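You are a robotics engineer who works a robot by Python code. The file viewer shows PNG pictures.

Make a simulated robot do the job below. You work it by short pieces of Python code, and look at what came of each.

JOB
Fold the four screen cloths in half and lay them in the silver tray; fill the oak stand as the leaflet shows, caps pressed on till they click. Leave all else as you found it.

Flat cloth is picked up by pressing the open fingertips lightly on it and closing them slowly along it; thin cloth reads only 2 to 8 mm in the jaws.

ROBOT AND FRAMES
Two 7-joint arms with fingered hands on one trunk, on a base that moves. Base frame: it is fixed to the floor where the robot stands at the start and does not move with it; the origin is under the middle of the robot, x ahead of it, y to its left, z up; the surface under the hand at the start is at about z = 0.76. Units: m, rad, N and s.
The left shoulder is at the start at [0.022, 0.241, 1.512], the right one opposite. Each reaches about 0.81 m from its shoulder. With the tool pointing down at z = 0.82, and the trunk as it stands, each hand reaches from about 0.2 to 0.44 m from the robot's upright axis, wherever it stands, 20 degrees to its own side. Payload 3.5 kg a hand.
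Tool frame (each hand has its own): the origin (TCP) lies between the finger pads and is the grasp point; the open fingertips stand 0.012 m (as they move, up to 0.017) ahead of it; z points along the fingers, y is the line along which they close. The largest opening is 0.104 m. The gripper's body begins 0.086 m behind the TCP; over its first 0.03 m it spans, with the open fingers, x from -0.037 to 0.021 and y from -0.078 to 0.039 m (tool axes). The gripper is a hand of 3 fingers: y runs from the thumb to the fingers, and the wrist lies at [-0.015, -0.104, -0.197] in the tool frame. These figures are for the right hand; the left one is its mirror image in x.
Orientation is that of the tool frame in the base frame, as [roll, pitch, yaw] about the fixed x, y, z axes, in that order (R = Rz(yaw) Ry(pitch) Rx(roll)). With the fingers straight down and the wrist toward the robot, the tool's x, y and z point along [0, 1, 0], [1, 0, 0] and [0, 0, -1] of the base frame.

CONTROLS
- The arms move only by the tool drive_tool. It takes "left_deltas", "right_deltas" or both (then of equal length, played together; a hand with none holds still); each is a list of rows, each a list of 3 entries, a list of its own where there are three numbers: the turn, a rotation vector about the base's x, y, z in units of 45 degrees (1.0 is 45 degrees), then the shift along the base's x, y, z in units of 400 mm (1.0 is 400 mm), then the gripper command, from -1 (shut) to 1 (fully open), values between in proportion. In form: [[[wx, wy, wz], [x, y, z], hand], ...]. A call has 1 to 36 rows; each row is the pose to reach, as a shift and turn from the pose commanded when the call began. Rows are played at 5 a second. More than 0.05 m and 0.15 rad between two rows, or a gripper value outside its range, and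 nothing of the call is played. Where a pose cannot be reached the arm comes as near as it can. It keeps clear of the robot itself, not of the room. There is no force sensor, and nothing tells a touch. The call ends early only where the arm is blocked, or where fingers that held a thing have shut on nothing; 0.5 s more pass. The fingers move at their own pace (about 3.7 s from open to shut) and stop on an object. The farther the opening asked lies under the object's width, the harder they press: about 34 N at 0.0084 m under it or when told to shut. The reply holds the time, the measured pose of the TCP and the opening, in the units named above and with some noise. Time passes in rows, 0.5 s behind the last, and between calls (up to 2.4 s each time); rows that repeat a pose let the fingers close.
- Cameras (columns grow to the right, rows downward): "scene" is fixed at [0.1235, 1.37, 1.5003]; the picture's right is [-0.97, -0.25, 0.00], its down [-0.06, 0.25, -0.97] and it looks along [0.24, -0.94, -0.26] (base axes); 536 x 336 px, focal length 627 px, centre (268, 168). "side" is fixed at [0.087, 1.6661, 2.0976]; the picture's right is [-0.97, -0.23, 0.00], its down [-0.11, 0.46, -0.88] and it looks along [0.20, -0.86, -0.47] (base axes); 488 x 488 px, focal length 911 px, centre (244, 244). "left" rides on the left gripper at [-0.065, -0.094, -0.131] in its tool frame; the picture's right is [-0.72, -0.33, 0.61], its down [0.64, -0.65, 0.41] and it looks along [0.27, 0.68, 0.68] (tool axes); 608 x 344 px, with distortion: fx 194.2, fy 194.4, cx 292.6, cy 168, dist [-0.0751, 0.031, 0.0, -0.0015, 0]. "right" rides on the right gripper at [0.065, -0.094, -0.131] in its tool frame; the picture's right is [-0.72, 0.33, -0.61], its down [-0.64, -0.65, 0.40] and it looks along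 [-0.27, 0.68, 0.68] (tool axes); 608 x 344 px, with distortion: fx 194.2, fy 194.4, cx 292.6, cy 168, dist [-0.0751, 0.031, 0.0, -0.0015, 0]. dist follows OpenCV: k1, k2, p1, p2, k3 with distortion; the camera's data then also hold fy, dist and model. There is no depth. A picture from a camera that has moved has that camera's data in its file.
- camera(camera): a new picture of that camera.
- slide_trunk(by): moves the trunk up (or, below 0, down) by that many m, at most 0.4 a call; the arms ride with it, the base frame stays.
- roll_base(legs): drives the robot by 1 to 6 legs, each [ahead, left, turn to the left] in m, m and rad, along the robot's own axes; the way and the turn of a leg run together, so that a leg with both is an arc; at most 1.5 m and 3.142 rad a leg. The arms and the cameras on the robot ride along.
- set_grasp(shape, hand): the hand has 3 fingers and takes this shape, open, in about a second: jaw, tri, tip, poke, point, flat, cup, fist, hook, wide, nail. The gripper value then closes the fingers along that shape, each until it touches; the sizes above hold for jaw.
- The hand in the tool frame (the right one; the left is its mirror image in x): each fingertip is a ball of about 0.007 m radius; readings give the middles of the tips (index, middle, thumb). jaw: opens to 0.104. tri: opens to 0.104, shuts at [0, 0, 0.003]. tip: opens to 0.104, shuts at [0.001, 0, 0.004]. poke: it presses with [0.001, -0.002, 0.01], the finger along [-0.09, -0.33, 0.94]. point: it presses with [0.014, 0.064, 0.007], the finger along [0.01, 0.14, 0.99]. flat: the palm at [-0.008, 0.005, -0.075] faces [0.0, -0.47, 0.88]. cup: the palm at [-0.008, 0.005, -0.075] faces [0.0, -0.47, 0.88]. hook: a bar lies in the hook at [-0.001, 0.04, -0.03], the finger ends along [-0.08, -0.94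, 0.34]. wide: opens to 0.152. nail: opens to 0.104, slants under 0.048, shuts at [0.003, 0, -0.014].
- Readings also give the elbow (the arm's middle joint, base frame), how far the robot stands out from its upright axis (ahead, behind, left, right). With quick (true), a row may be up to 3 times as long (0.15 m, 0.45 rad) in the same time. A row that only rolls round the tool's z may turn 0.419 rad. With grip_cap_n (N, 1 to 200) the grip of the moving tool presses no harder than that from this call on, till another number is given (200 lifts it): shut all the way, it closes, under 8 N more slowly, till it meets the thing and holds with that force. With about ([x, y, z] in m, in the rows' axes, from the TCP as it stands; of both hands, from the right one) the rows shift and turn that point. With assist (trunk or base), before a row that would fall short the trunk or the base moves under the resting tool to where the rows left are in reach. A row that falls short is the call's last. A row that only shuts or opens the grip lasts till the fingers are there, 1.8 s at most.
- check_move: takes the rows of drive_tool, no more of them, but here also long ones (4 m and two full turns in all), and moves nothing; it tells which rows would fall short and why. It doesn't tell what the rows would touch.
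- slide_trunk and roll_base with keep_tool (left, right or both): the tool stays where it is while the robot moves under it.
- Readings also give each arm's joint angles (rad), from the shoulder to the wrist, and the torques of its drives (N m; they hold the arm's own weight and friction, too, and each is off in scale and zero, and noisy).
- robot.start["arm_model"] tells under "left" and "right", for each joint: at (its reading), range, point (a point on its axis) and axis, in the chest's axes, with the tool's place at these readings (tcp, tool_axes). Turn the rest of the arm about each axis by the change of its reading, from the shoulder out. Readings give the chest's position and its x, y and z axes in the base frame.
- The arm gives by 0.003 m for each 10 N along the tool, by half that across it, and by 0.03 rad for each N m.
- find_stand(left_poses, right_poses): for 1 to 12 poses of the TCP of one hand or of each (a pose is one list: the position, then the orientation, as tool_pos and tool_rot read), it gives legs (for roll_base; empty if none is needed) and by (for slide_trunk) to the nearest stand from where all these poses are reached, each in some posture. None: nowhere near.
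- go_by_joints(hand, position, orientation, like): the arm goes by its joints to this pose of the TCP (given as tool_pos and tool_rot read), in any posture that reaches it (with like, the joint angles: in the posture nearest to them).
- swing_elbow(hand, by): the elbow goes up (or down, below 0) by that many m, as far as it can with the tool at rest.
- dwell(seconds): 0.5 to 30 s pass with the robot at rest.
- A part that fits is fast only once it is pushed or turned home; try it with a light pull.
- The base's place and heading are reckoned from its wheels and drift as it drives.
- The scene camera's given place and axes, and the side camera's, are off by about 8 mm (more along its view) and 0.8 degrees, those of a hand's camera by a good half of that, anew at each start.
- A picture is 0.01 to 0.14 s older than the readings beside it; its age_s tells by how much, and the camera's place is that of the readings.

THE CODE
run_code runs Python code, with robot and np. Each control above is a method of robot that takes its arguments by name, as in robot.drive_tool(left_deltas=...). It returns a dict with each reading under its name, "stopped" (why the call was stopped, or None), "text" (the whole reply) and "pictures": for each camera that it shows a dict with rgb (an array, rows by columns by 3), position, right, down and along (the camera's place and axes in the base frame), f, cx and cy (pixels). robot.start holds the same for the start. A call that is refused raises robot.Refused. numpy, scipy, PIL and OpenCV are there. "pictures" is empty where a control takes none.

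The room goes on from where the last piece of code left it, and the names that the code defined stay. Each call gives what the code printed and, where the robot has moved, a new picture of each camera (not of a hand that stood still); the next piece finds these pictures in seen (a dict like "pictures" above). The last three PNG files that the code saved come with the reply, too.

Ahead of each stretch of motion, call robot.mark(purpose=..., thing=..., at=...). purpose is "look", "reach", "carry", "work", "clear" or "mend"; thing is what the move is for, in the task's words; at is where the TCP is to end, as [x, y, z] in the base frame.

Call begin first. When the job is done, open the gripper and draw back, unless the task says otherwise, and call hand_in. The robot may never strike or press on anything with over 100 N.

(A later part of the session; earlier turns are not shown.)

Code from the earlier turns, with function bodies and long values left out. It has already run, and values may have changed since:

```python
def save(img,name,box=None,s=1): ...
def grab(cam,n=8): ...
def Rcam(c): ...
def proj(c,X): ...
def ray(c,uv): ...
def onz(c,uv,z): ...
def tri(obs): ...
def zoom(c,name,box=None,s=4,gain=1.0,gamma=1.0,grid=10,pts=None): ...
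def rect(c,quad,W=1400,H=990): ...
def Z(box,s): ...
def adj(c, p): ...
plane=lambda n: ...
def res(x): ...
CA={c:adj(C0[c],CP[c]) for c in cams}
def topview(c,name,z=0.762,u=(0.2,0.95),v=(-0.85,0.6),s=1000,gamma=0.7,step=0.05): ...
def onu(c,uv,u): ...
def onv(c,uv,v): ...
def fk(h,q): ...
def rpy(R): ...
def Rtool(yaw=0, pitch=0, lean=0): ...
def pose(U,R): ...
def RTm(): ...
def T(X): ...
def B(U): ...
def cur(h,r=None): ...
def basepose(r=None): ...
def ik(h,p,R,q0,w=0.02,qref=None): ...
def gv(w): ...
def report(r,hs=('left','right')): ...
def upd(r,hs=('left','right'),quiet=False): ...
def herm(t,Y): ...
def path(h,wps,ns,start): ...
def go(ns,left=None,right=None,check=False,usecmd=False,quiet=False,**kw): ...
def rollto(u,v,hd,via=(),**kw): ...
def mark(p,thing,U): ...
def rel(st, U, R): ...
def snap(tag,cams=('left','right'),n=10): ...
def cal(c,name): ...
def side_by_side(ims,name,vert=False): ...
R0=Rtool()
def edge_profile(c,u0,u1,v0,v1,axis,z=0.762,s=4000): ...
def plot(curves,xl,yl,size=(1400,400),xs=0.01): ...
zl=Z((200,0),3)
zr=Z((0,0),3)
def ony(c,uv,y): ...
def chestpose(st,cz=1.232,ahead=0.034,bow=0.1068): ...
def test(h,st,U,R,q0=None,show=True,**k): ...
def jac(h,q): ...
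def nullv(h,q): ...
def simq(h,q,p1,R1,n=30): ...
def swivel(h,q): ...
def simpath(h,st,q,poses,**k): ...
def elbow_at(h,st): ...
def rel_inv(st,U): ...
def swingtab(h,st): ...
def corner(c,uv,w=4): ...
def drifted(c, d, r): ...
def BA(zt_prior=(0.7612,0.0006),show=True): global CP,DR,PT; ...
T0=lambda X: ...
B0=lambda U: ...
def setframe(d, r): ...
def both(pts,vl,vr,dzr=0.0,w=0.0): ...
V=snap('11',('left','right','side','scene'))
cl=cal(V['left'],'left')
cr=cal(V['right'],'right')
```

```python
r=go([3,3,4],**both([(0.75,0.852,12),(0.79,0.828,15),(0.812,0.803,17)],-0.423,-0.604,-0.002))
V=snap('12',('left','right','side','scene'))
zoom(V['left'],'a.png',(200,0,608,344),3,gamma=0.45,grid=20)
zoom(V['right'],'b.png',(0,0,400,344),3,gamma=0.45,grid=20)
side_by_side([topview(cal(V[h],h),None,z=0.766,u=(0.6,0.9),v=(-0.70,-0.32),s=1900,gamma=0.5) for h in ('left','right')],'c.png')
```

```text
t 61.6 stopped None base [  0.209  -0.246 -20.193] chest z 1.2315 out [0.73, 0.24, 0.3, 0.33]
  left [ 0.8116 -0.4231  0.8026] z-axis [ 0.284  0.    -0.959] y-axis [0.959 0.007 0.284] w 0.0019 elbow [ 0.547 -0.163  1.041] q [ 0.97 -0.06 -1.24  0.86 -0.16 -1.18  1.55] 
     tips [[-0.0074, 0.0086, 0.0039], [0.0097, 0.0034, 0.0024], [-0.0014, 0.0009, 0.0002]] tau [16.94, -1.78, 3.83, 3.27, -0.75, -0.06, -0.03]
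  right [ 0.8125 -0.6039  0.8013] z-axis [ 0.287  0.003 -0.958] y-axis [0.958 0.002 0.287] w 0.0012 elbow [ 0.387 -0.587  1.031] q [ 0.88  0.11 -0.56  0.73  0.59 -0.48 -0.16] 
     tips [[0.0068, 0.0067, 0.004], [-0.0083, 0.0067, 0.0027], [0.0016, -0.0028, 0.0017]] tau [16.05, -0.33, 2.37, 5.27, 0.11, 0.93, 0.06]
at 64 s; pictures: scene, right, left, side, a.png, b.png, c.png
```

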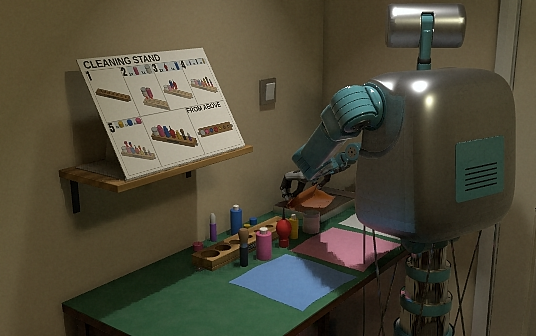

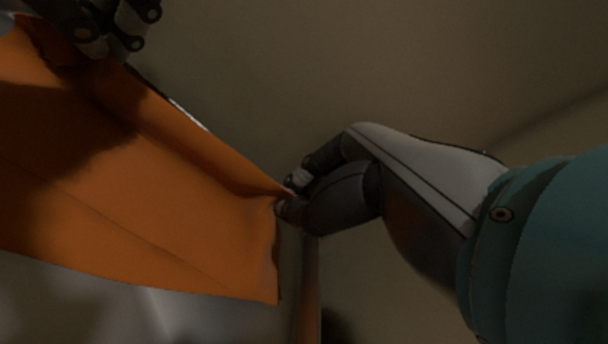

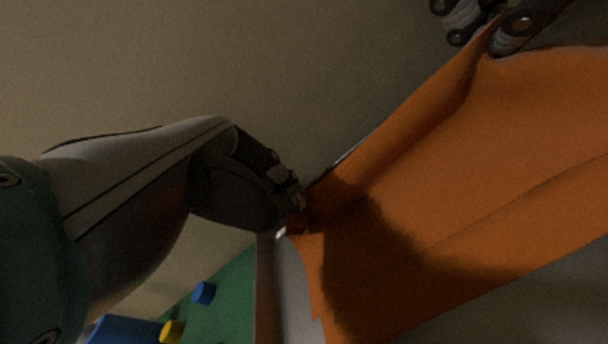

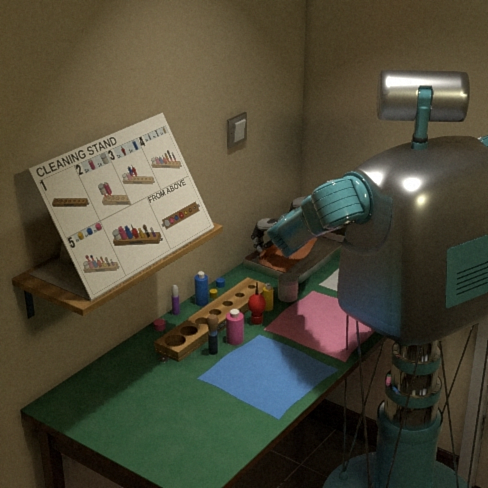

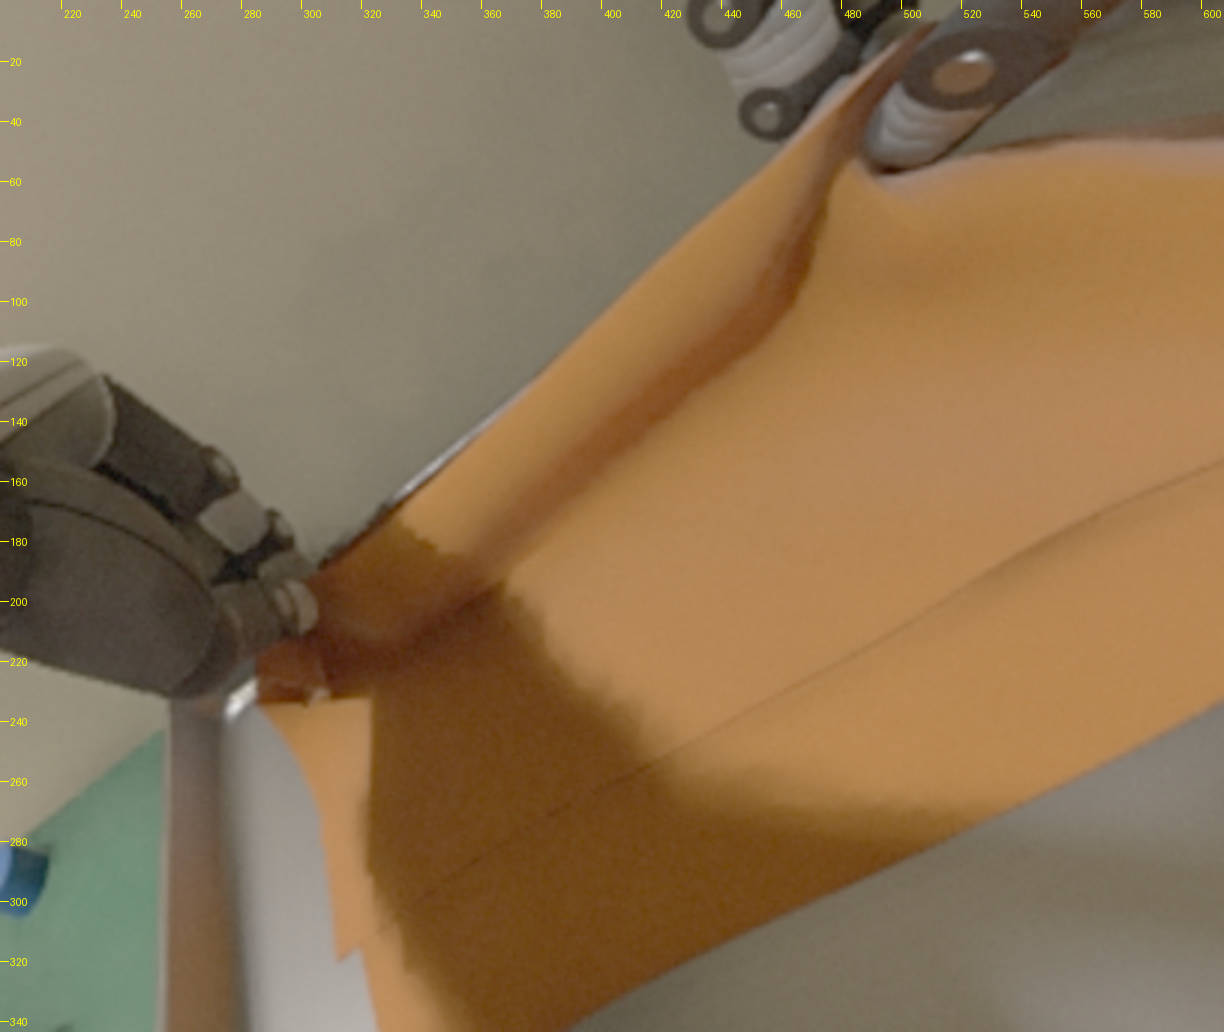

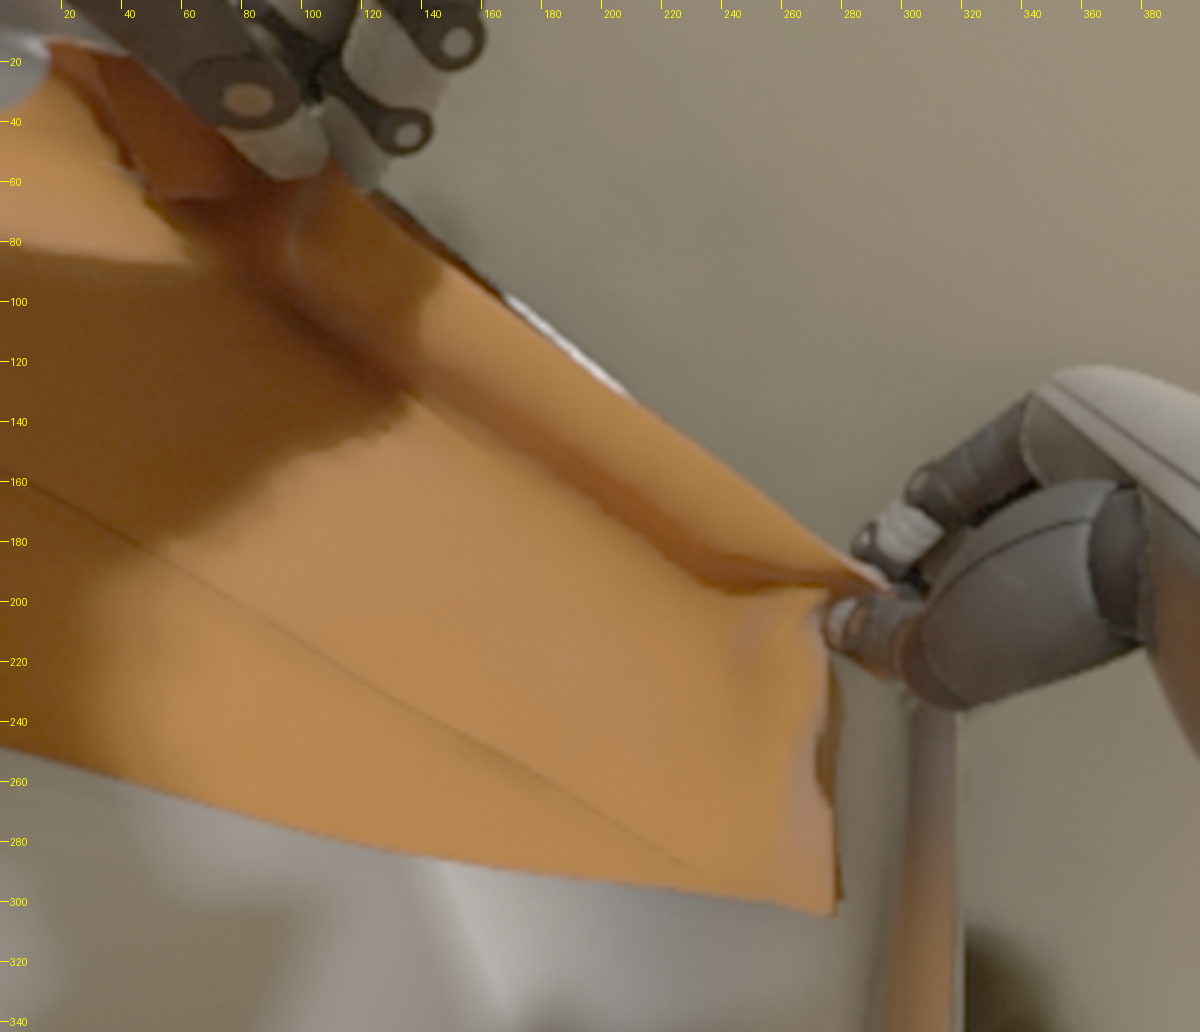

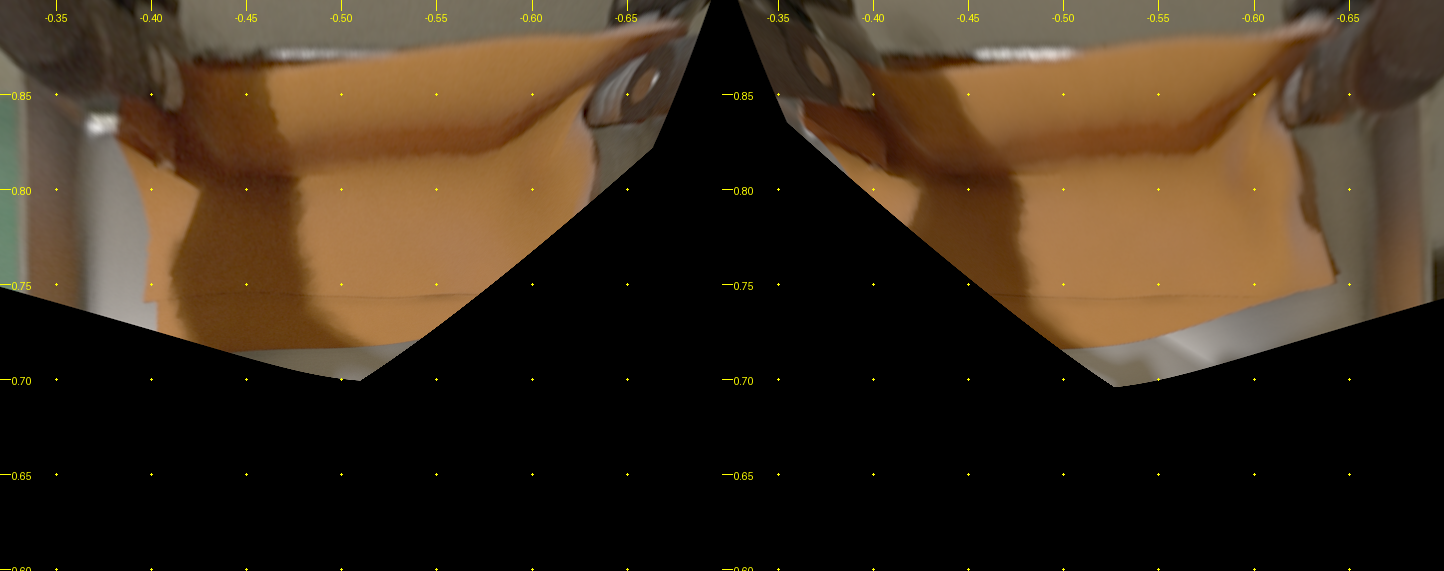

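```python
mark('mend','orange screen cloth',[0.788,-0.514,0.782])
r=go([6,4,3,4,6],**both([(0.725,0.893,10),(0.668,0.908,10),(0.692,0.880,8),(0.735,0.838,6),(0.788,0.782,4)],-0.423,-0.604,0.0))
V=snap('13',('left','right','side','scene'))
zoom(V['left'],'a.png',(200,0,608,344),3,gamma=0.45,grid=20)
zoom(V['right'],'b.png',(0,0,400,344),3,gamma=0.45,grid=20)
side_by_side([topview(cal(V[h],h),None,z=0.766,u=(0.6,0.9),v=(-0.70,-0.32),s=1900,gamma=0.5) for h in ('left','right')],'c.png')
```

```text
t 68.6 stopped None base [  0.209  -0.246 -20.193] chest z 1.2318 out [0.72, 0.24, 0.3, 0.32]
  left [ 0.7873 -0.423   0.7822] z-axis [ 0.081 -0.    -0.997] y-axis [ 0.997 -0.001  0.081] w 0.0019 elbow [ 0.556 -0.164  1.053] q [ 1.02 -0.05 -1.3   0.83  0.14 -1.17  1.47] 
     tips [[-0.0074, 0.0086, 0.0039], [0.0099, 0.0048, 0.0024], [-0.0014, 0.0009, 0.0002]] tau [17.12, -1.01, 3.99, 3.08, -0.68, -0.14, -0.03]
  right [ 0.7881 -0.6036  0.7832] z-axis [ 0.075 -0.002 -0.997] y-axis [ 0.997 -0.005  0.075] w 0.0012 elbow [ 0.402 -0.581  1.045] q [ 0.94  0.08 -0.55  0.65  0.54 -0.68 -0.13] 
     tips [[0.007, 0.0084, 0.0045], [-0.0083, 0.0067, 0.0027], [0.0016, -0.0028, 0.0017]] tau [14.94, -0.16, 1.81, 4.49, -0.17, 0.44, 0.11]
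at 71 s; pictures: scene, right, left, side, a.png, b.png, c.png
```

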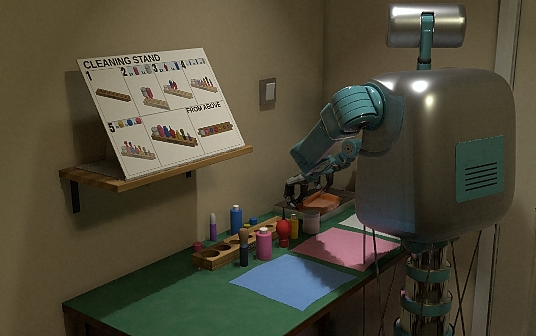

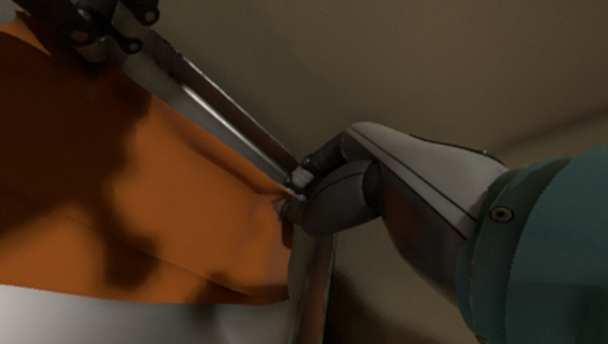

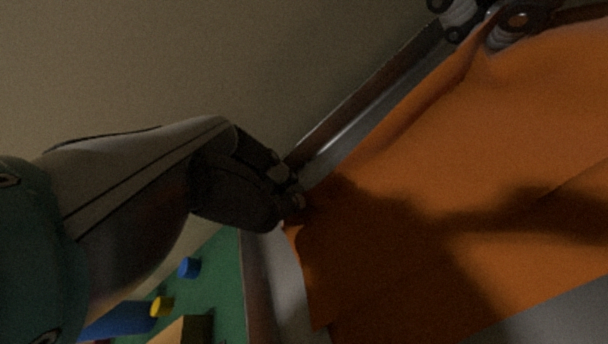

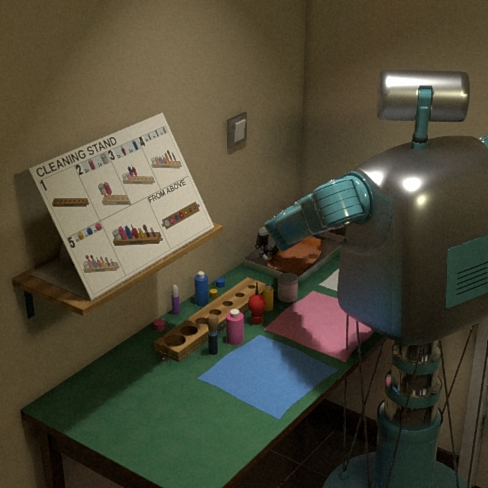

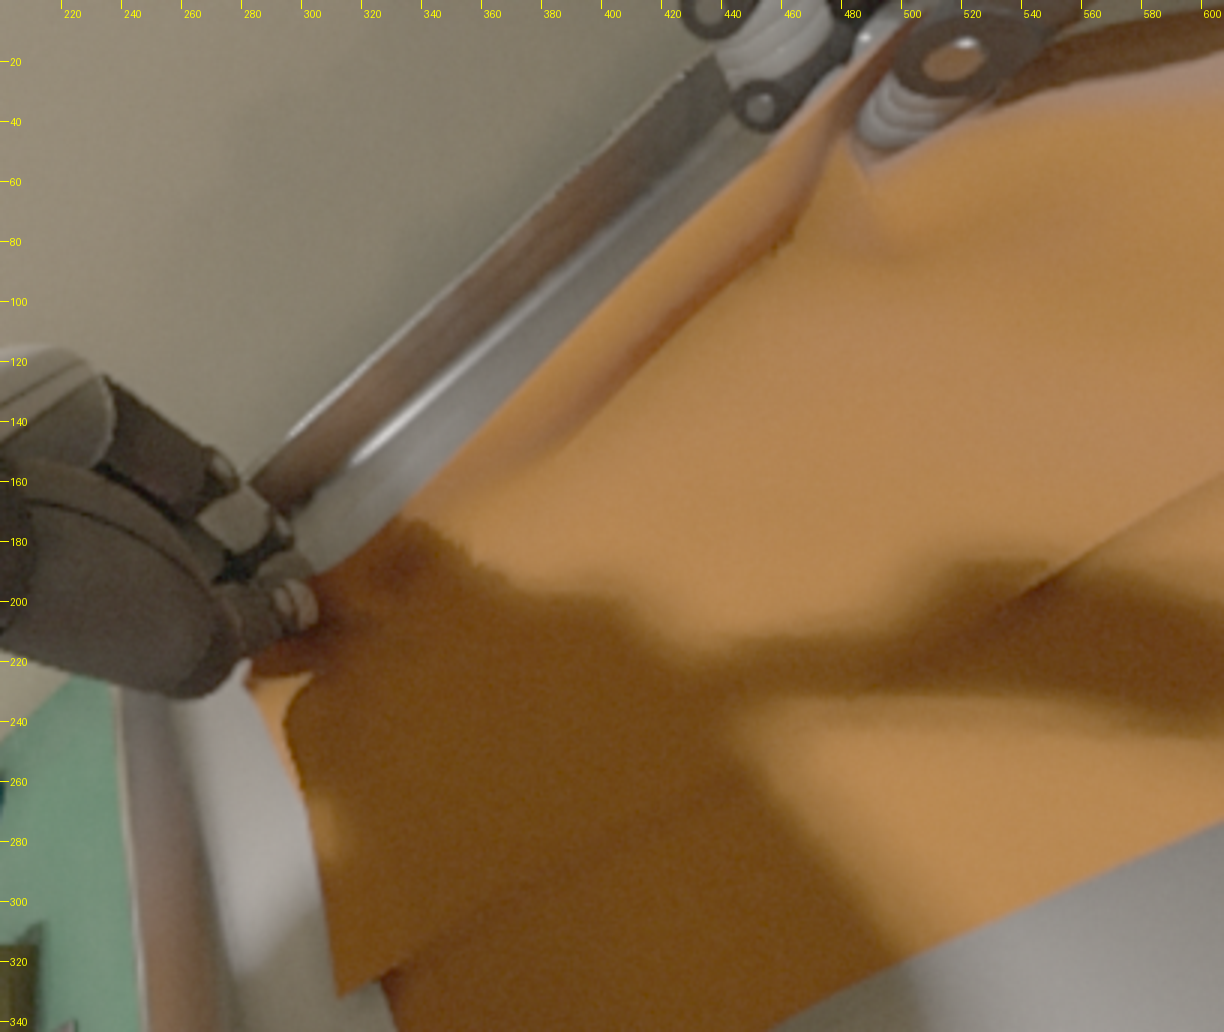

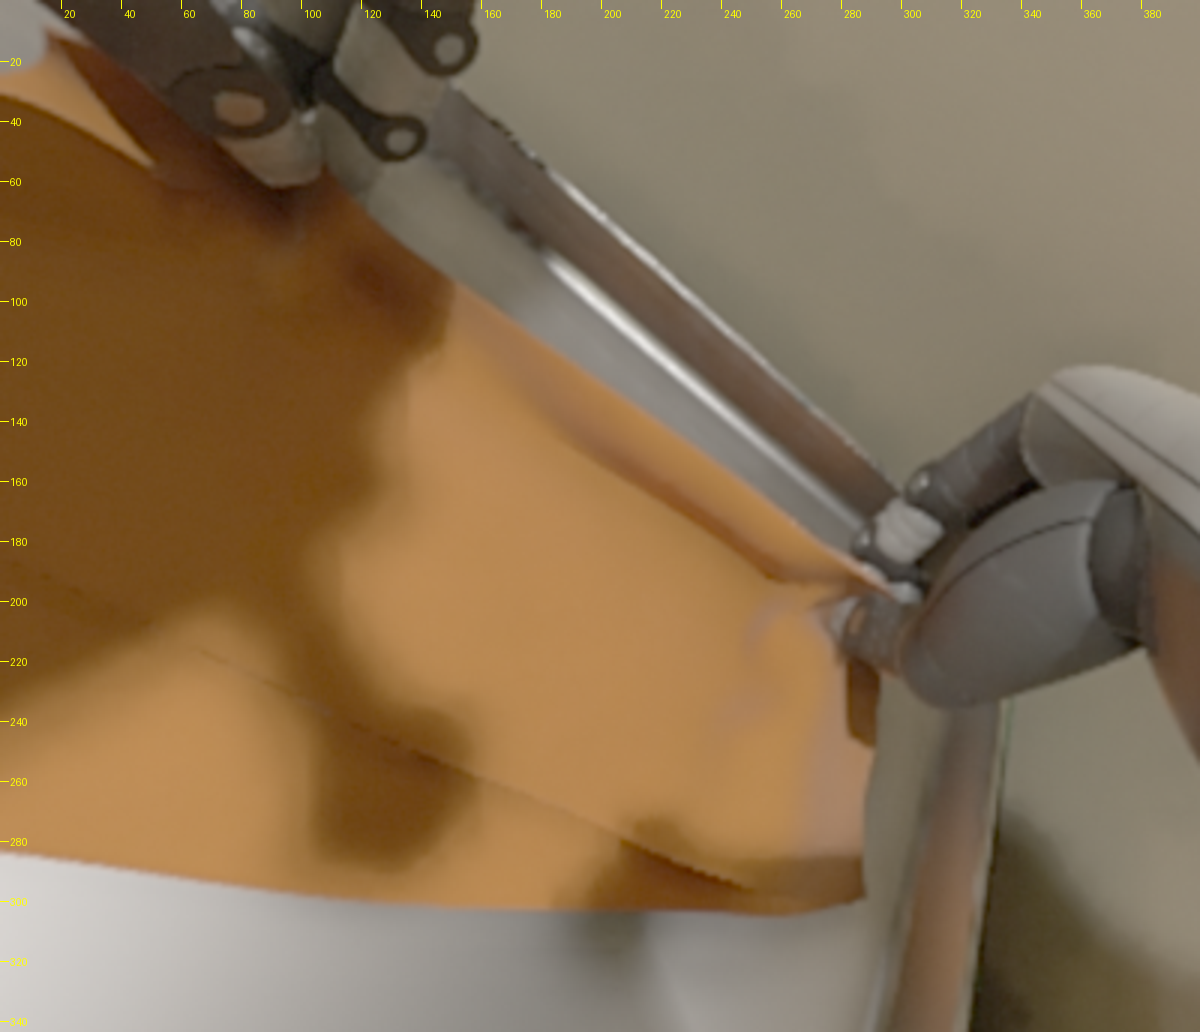

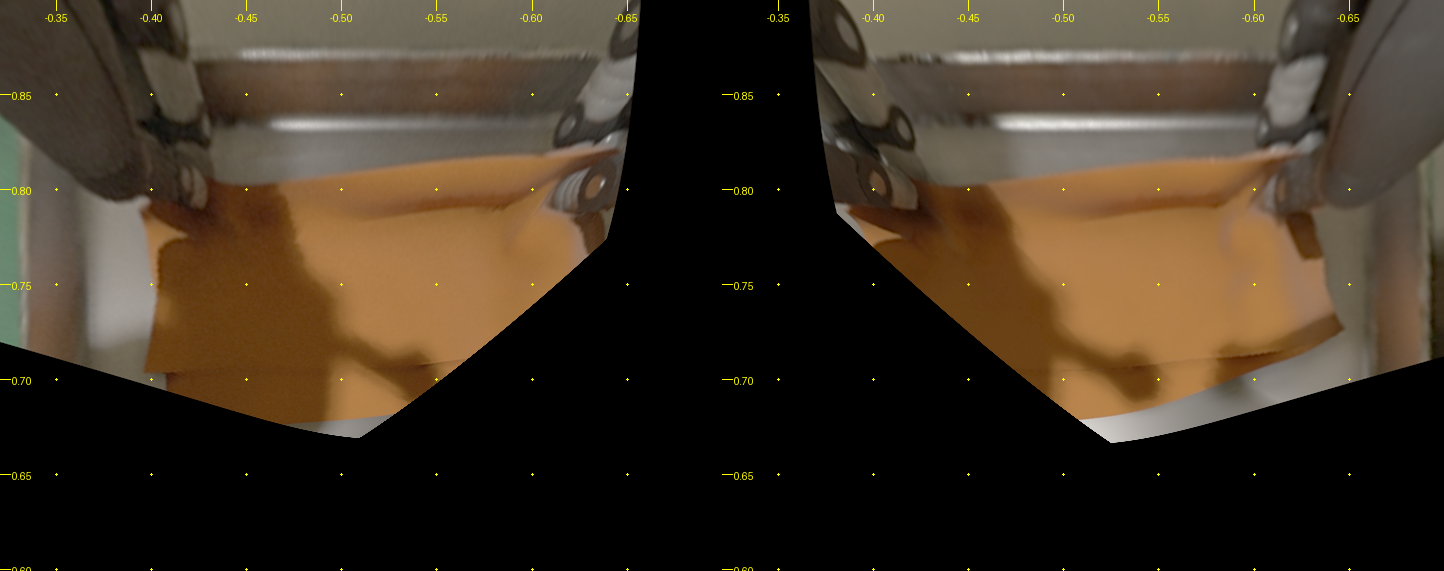

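```python
mark('clear','orange screen cloth',[0.77,-0.514,0.86])
r=go([5,4,4],left=[([0.79,-0.423,0.784],Rtool(0,4),0.03),([0.795,-0.423,0.815],Rtool(0,10),0.036),([0.77,-0.423,0.865],Rtool(0,12),0.045)],
   right=[([0.79,-0.604,0.784],Rtool(0,4),0.03),([0.795,-0.604,0.815],Rtool(0,10),0.036),([0.77,-0.604,0.865],Rtool(0,12),0.045)])
V=snap('14',('left','right','side','scene'))
zoom(V['left'],'a.png',(200,0,608,344),3,gamma=0.45,grid=20)
zoom(V['right'],'b.png',(0,0,400,344),3,gamma=0.45,grid=20)
side_by_side([topview(cal(V[h],h),None,z=0.766,u=(0.6,0.9),v=(-0.70,-0.32),s=1900,gamma=0.5) for h in ('left','right')],'c.png')
```

```text
t 73.7 stopped None base [  0.209  -0.246 -20.193] chest z 1.232 out [0.71, 0.24, 0.3, 0.37]
  left [ 0.7704 -0.4224  0.8652] z-axis [ 0.206  0.003 -0.979] y-axis [ 0.979 -0.001  0.206] w 0.044 elbow [ 0.589 -0.134  1.079] q [ 1.14  0.08 -1.45  1.26  0.18 -1.47  1.61] 
     tips [[-0.0063, 0.0292, 0.0033], [0.0105, 0.0285, 0.0039], [-0.0002, -0.0298, 0.0034]] tau [17.35, -1.48, 6.04, 2.57, -0.71, 0.11, -0.04]
  right [ 0.7691 -0.6044  0.8639] z-axis [ 0.21  -0.005 -0.978] y-axis [0.978 0.002 0.21 ] w 0.0443 elbow [ 0.347 -0.616  1.01 ] q [ 0.76  0.24 -0.5   1.25  0.45 -0.9   0.04] 
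     tips [[0.0061, 0.0289, 0.0035], [-0.0104, 0.0304, 0.0042], [-0.0002, -0.0304, 0.0024]] tau [14.25, 0.73, 3.08, 6.0, -0.02, 0.86, 0.17]
at 74 s; pictures: scene, right, left, side, a.png, b.png, c.png
```

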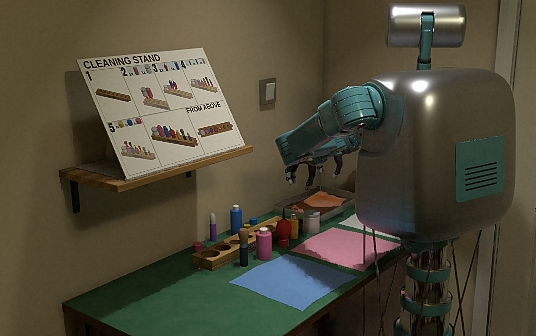

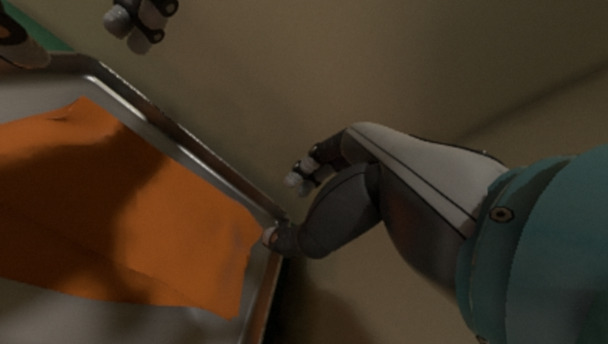

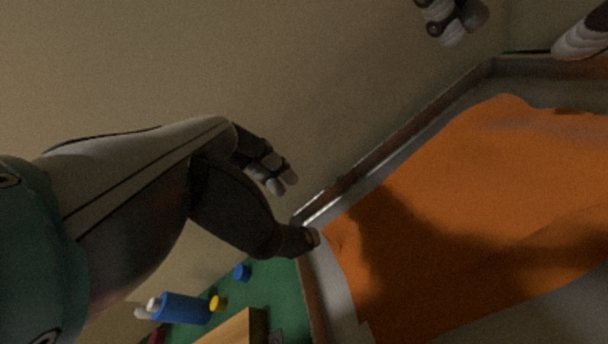

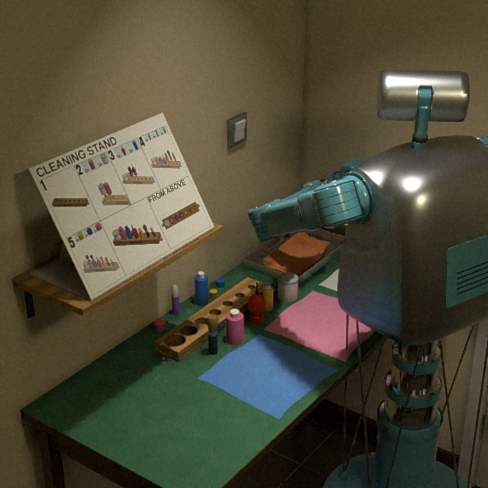

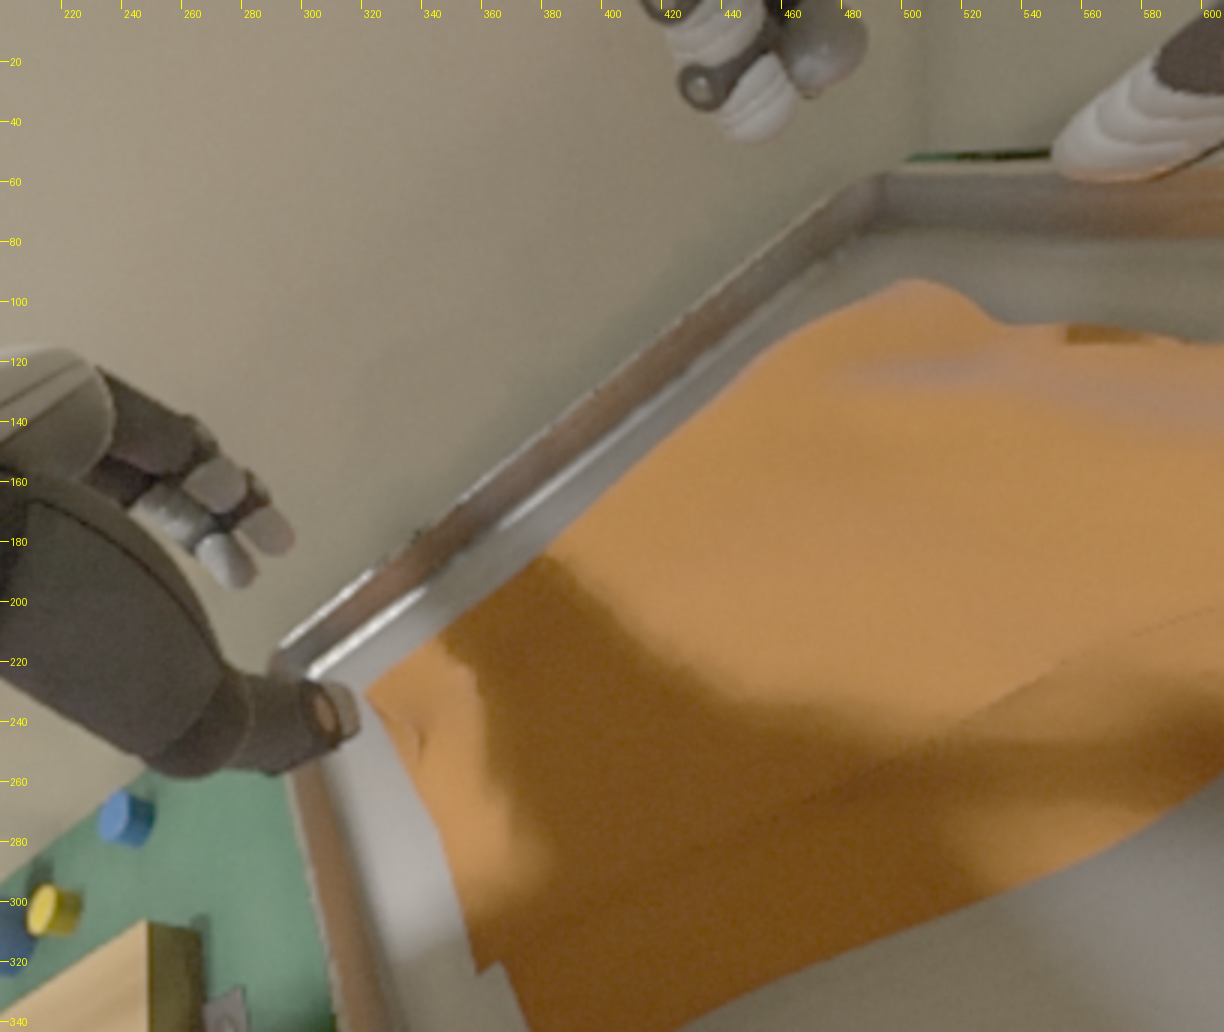

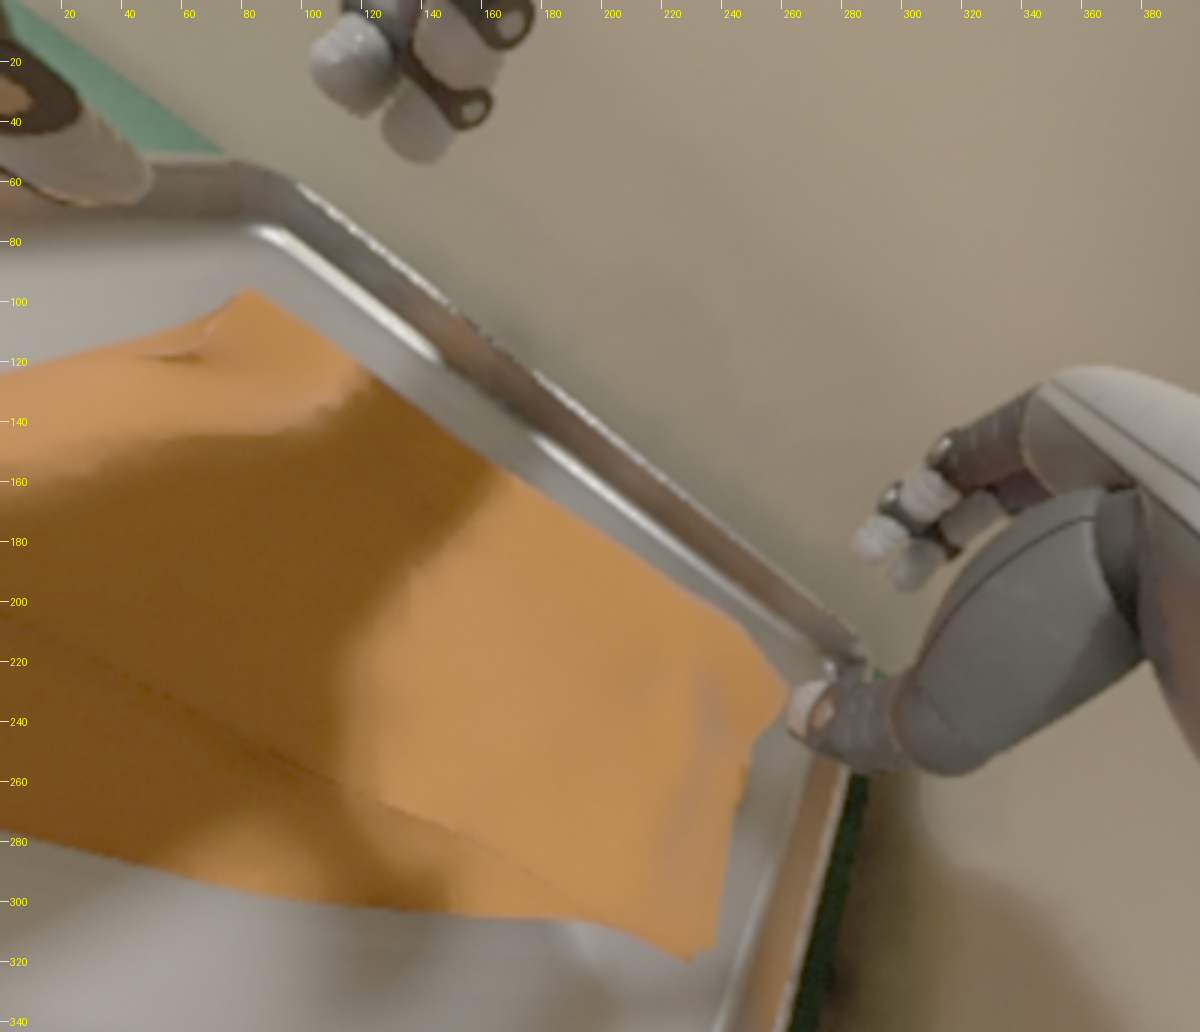

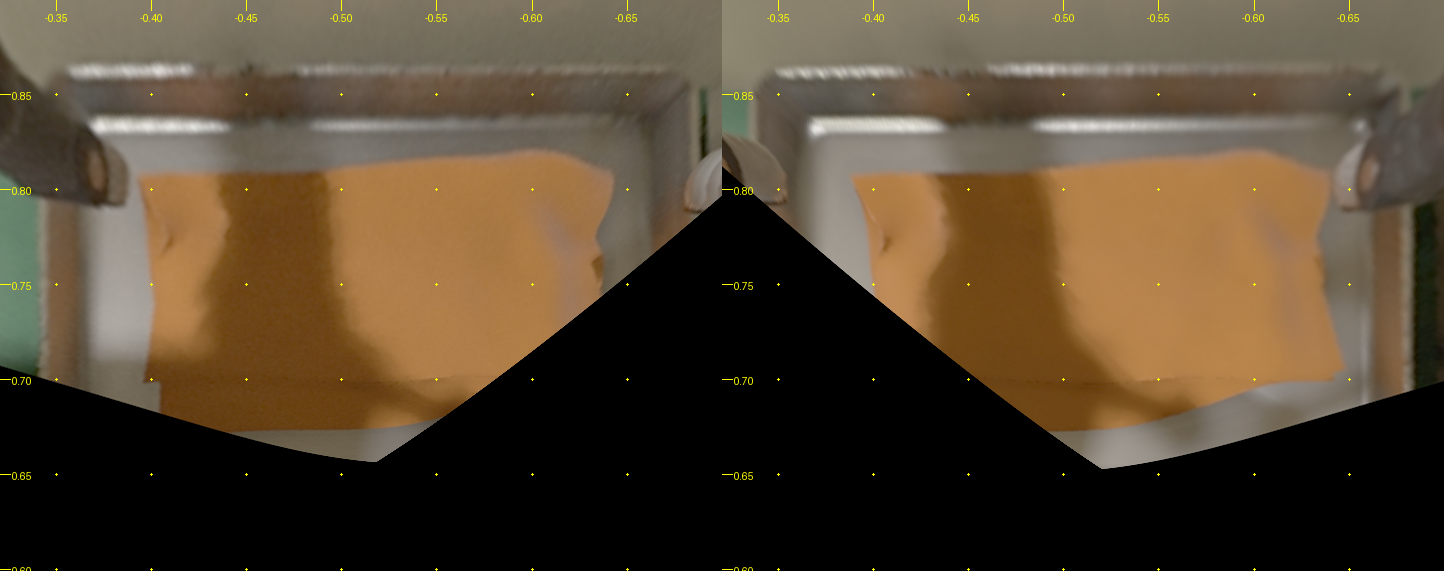

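```python
mark('reach','pink screen cloth',[0.452,-0.243,0.772])
rollto(-0.02,0.02,-20,via=[(-0.04,-0.18,-20)])
r=go([7],left=[([0.452,-0.152,0.815],Rtool(),0.043)],right=[([0.452,-0.334,0.815],Rtool(),0.043)])
V=snap('15',('left','right','side','scene'))
side_by_side([topview(cal(V[h],h),None,z=0.7615,u=(0.28,0.68),v=(-0.44,-0.04),s=1800,gamma=0.5) for h in ('left','right')],'a.png')
```

```text
t 77.0 stopped None base [ -0.029   0.022 -19.907] chest z 1.2321 out [0.71, 0.24, 0.3, 0.37]
  left [ 0.538  -0.154   0.8651] z-axis [ 0.206  0.004 -0.979] y-axis [0.979 0.004 0.206] w 0.044 elbow [0.355 0.134 1.079] q [ 1.14  0.08 -1.45  1.26  0.18 -1.47  1.61] 
     tips [[-0.0063, 0.0292, 0.0033], [0.0105, 0.0285, 0.0039], [-0.0002, -0.0298, 0.0034]] tau [17.63, -1.05, 5.84, 2.87, -0.8, 0.06, 0.0]
  right [ 0.5381 -0.3357  0.8637] z-axis [ 0.21  -0.003 -0.978] y-axis [0.978 0.008 0.21 ] w 0.0443 elbow [ 0.116 -0.349  1.011] q [ 0.76  0.24 -0.5   1.25  0.45 -0.89  0.04] 
     tips [[0.0061, 0.0289, 0.0035], [-0.0104, 0.0304, 0.0042], [-0.0002, -0.0304, 0.0024]] tau [14.58, 0.37, 3.25, 5.53, -0.03, 0.76, 0.11]
t 79.0 stopped None base [ -0.029   0.022 -19.907] chest z 1.2326 out [0.64, 0.24, 0.3, 0.4]
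  left [ 0.4519 -0.1518  0.815 ] z-axis [-0.004 -0.002 -1.   ] y-axis [ 1.     0.002 -0.004] w 0.0434 elbow [0.336 0.141 1.049] q [ 1.02  0.08 -1.44  1.37  0.28 -1.54  1.65] 
     tips [[-0.0063, 0.0292, 0.0033], [0.0105, 0.0285, 0.0039], [0.0007, -0.0294, 0.0032]] tau [15.94, -1.29, 5.69, 3.03, -0.64, 0.03, -0.04]
  right [ 0.4519 -0.3333  0.8148] z-axis [-0.002  0.002 -1.   ] y-axis [ 1.    -0.001 -0.002] w 0.0437 elbow [ 0.069 -0.361  0.988] q [ 0.61  0.33 -0.51  1.45  0.45 -1.1   0.1 ] 
     tips [[0.0059, 0.0272, 0.0046], [-0.0113, 0.0288, 0.0036], [-0.0002, -0.0304, 0.0024]] tau [13.03, 0.91, 3.74, 5.16, 0.03, 0.59, 0.05]
at 79 s; pictures: scene, right, left, side, a.png
```

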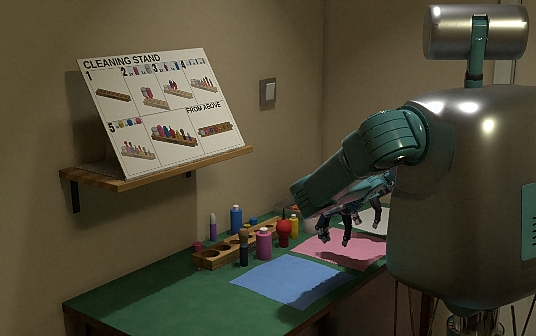

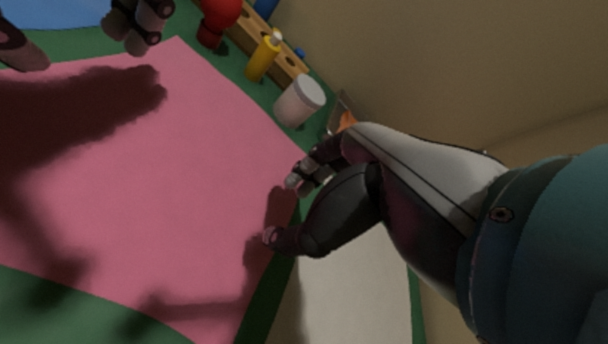

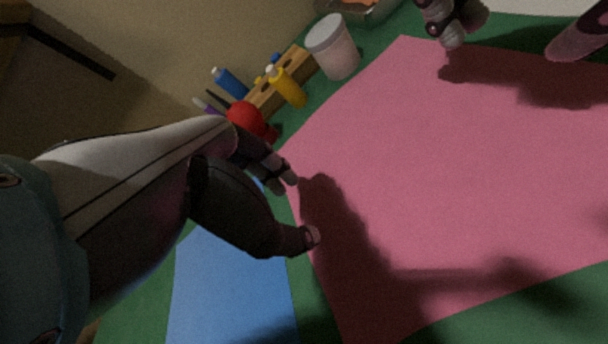

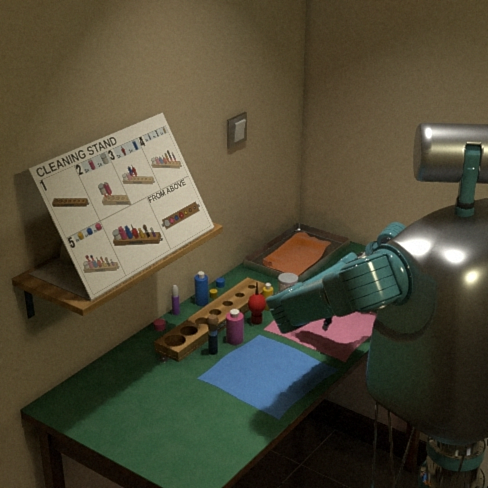

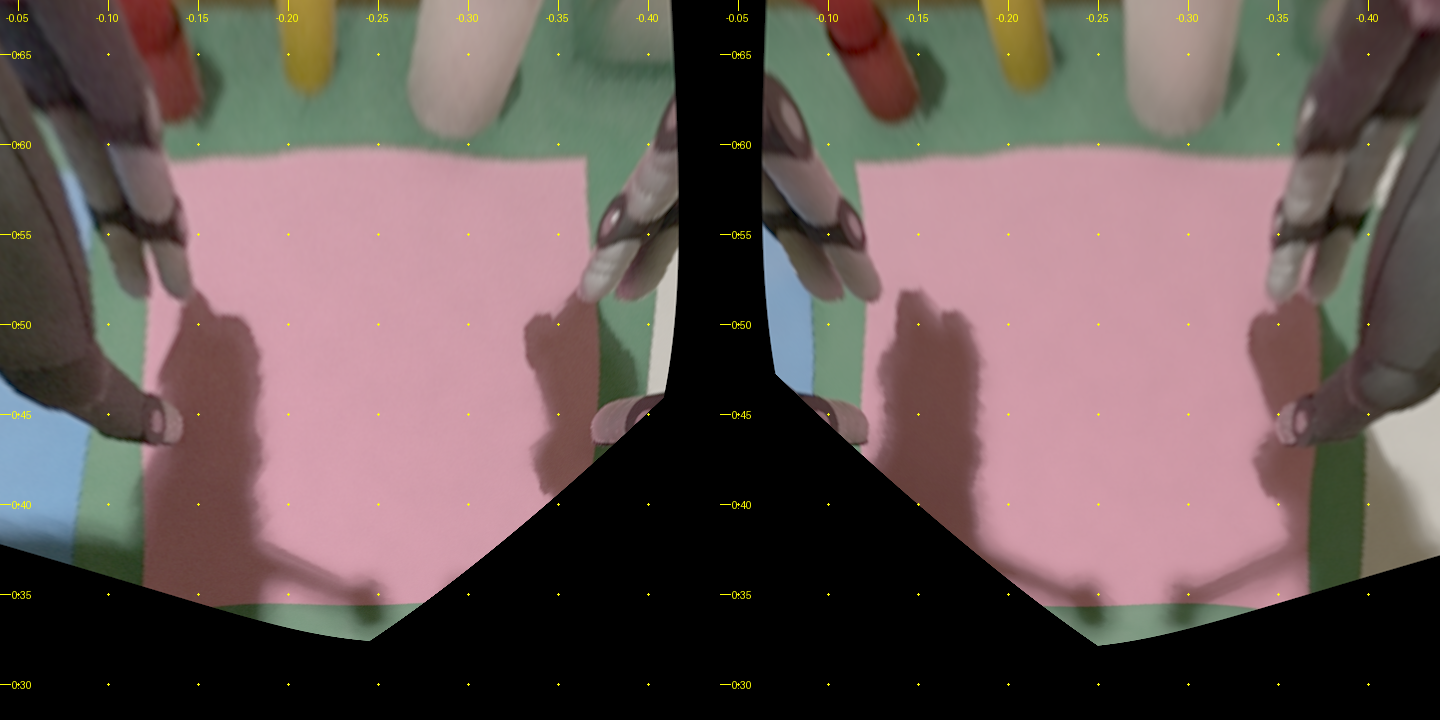

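```python
mark('work','pink screen cloth',[0.4536,-0.2455,0.771])
u0=0.4536; vl,vr=-0.149,-0.342
r=go([4,3,7],left=[([u0,vl,0.778],R0,0.043),([u0,vl,0.7708],R0,0.043),(None,None,0.015)],right=[([u0,vr,0.778],R0,0.043),([u0,vr,0.7708],R0,0.043),(None,None,0.015)])
V=snap('16')
zoom(V['left'],'a.png',(250,0,608,260),4,gamma=0.5,grid=20)
zoom(V['right'],'b.png',(0,0,340,260),4,gamma=0.5,grid=20)
side_by_side([topview(cal(V[h],h),None,z=0.7615,u=(0.28,0.68),v=(-0.44,-0.04),s=1800,gamma=0.5) for h in ('left','right')],'c.png')
```

```text
t 81.5 stopped stopped in row 9 (left hand): the held thing left the tool; the commanded pose is now the measured one base [ -0.029   0.022 -19.907] chest z 1.2327 out [0.64, 0.24, 0.3, 0.39]
  left [ 0.4535 -0.1495  0.772 ] z-axis [ 0.006  0.002 -1.   ] y-axis [ 1.    -0.006  0.006] w 0.0301 elbow [0.322 0.136 1.035] q [ 0.96  0.05 -1.47  1.24  0.22 -1.42  1.66] 
     tips [[-0.0055, 0.0236, 0.0037], [0.011, 0.0236, 0.004], [-0.0002, -0.0216, 0.003]] tau [13.96, -1.2, 4.8, 2.96, -0.17, 0.01, -0.11]
  right [ 0.4535 -0.3419  0.7721] z-axis [ 0.     0.002 -1.   ] y-axis [ 1.    -0.001  0.   ] w 0.0304 elbow [ 0.07  -0.354  0.985] q [ 0.6   0.31 -0.52  1.29  0.46 -0.96  0.04] 
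     tips [[0.0063, 0.0237, 0.0037], [-0.011, 0.0242, 0.0033], [-0.0001, -0.0234, 0.0029]] tau [11.42, 1.05, 2.85, 4.24, -0.04, 0.18, 0.06]
at 82 s; pictures: scene, right, left, side, a.png, b.png, c.png
```

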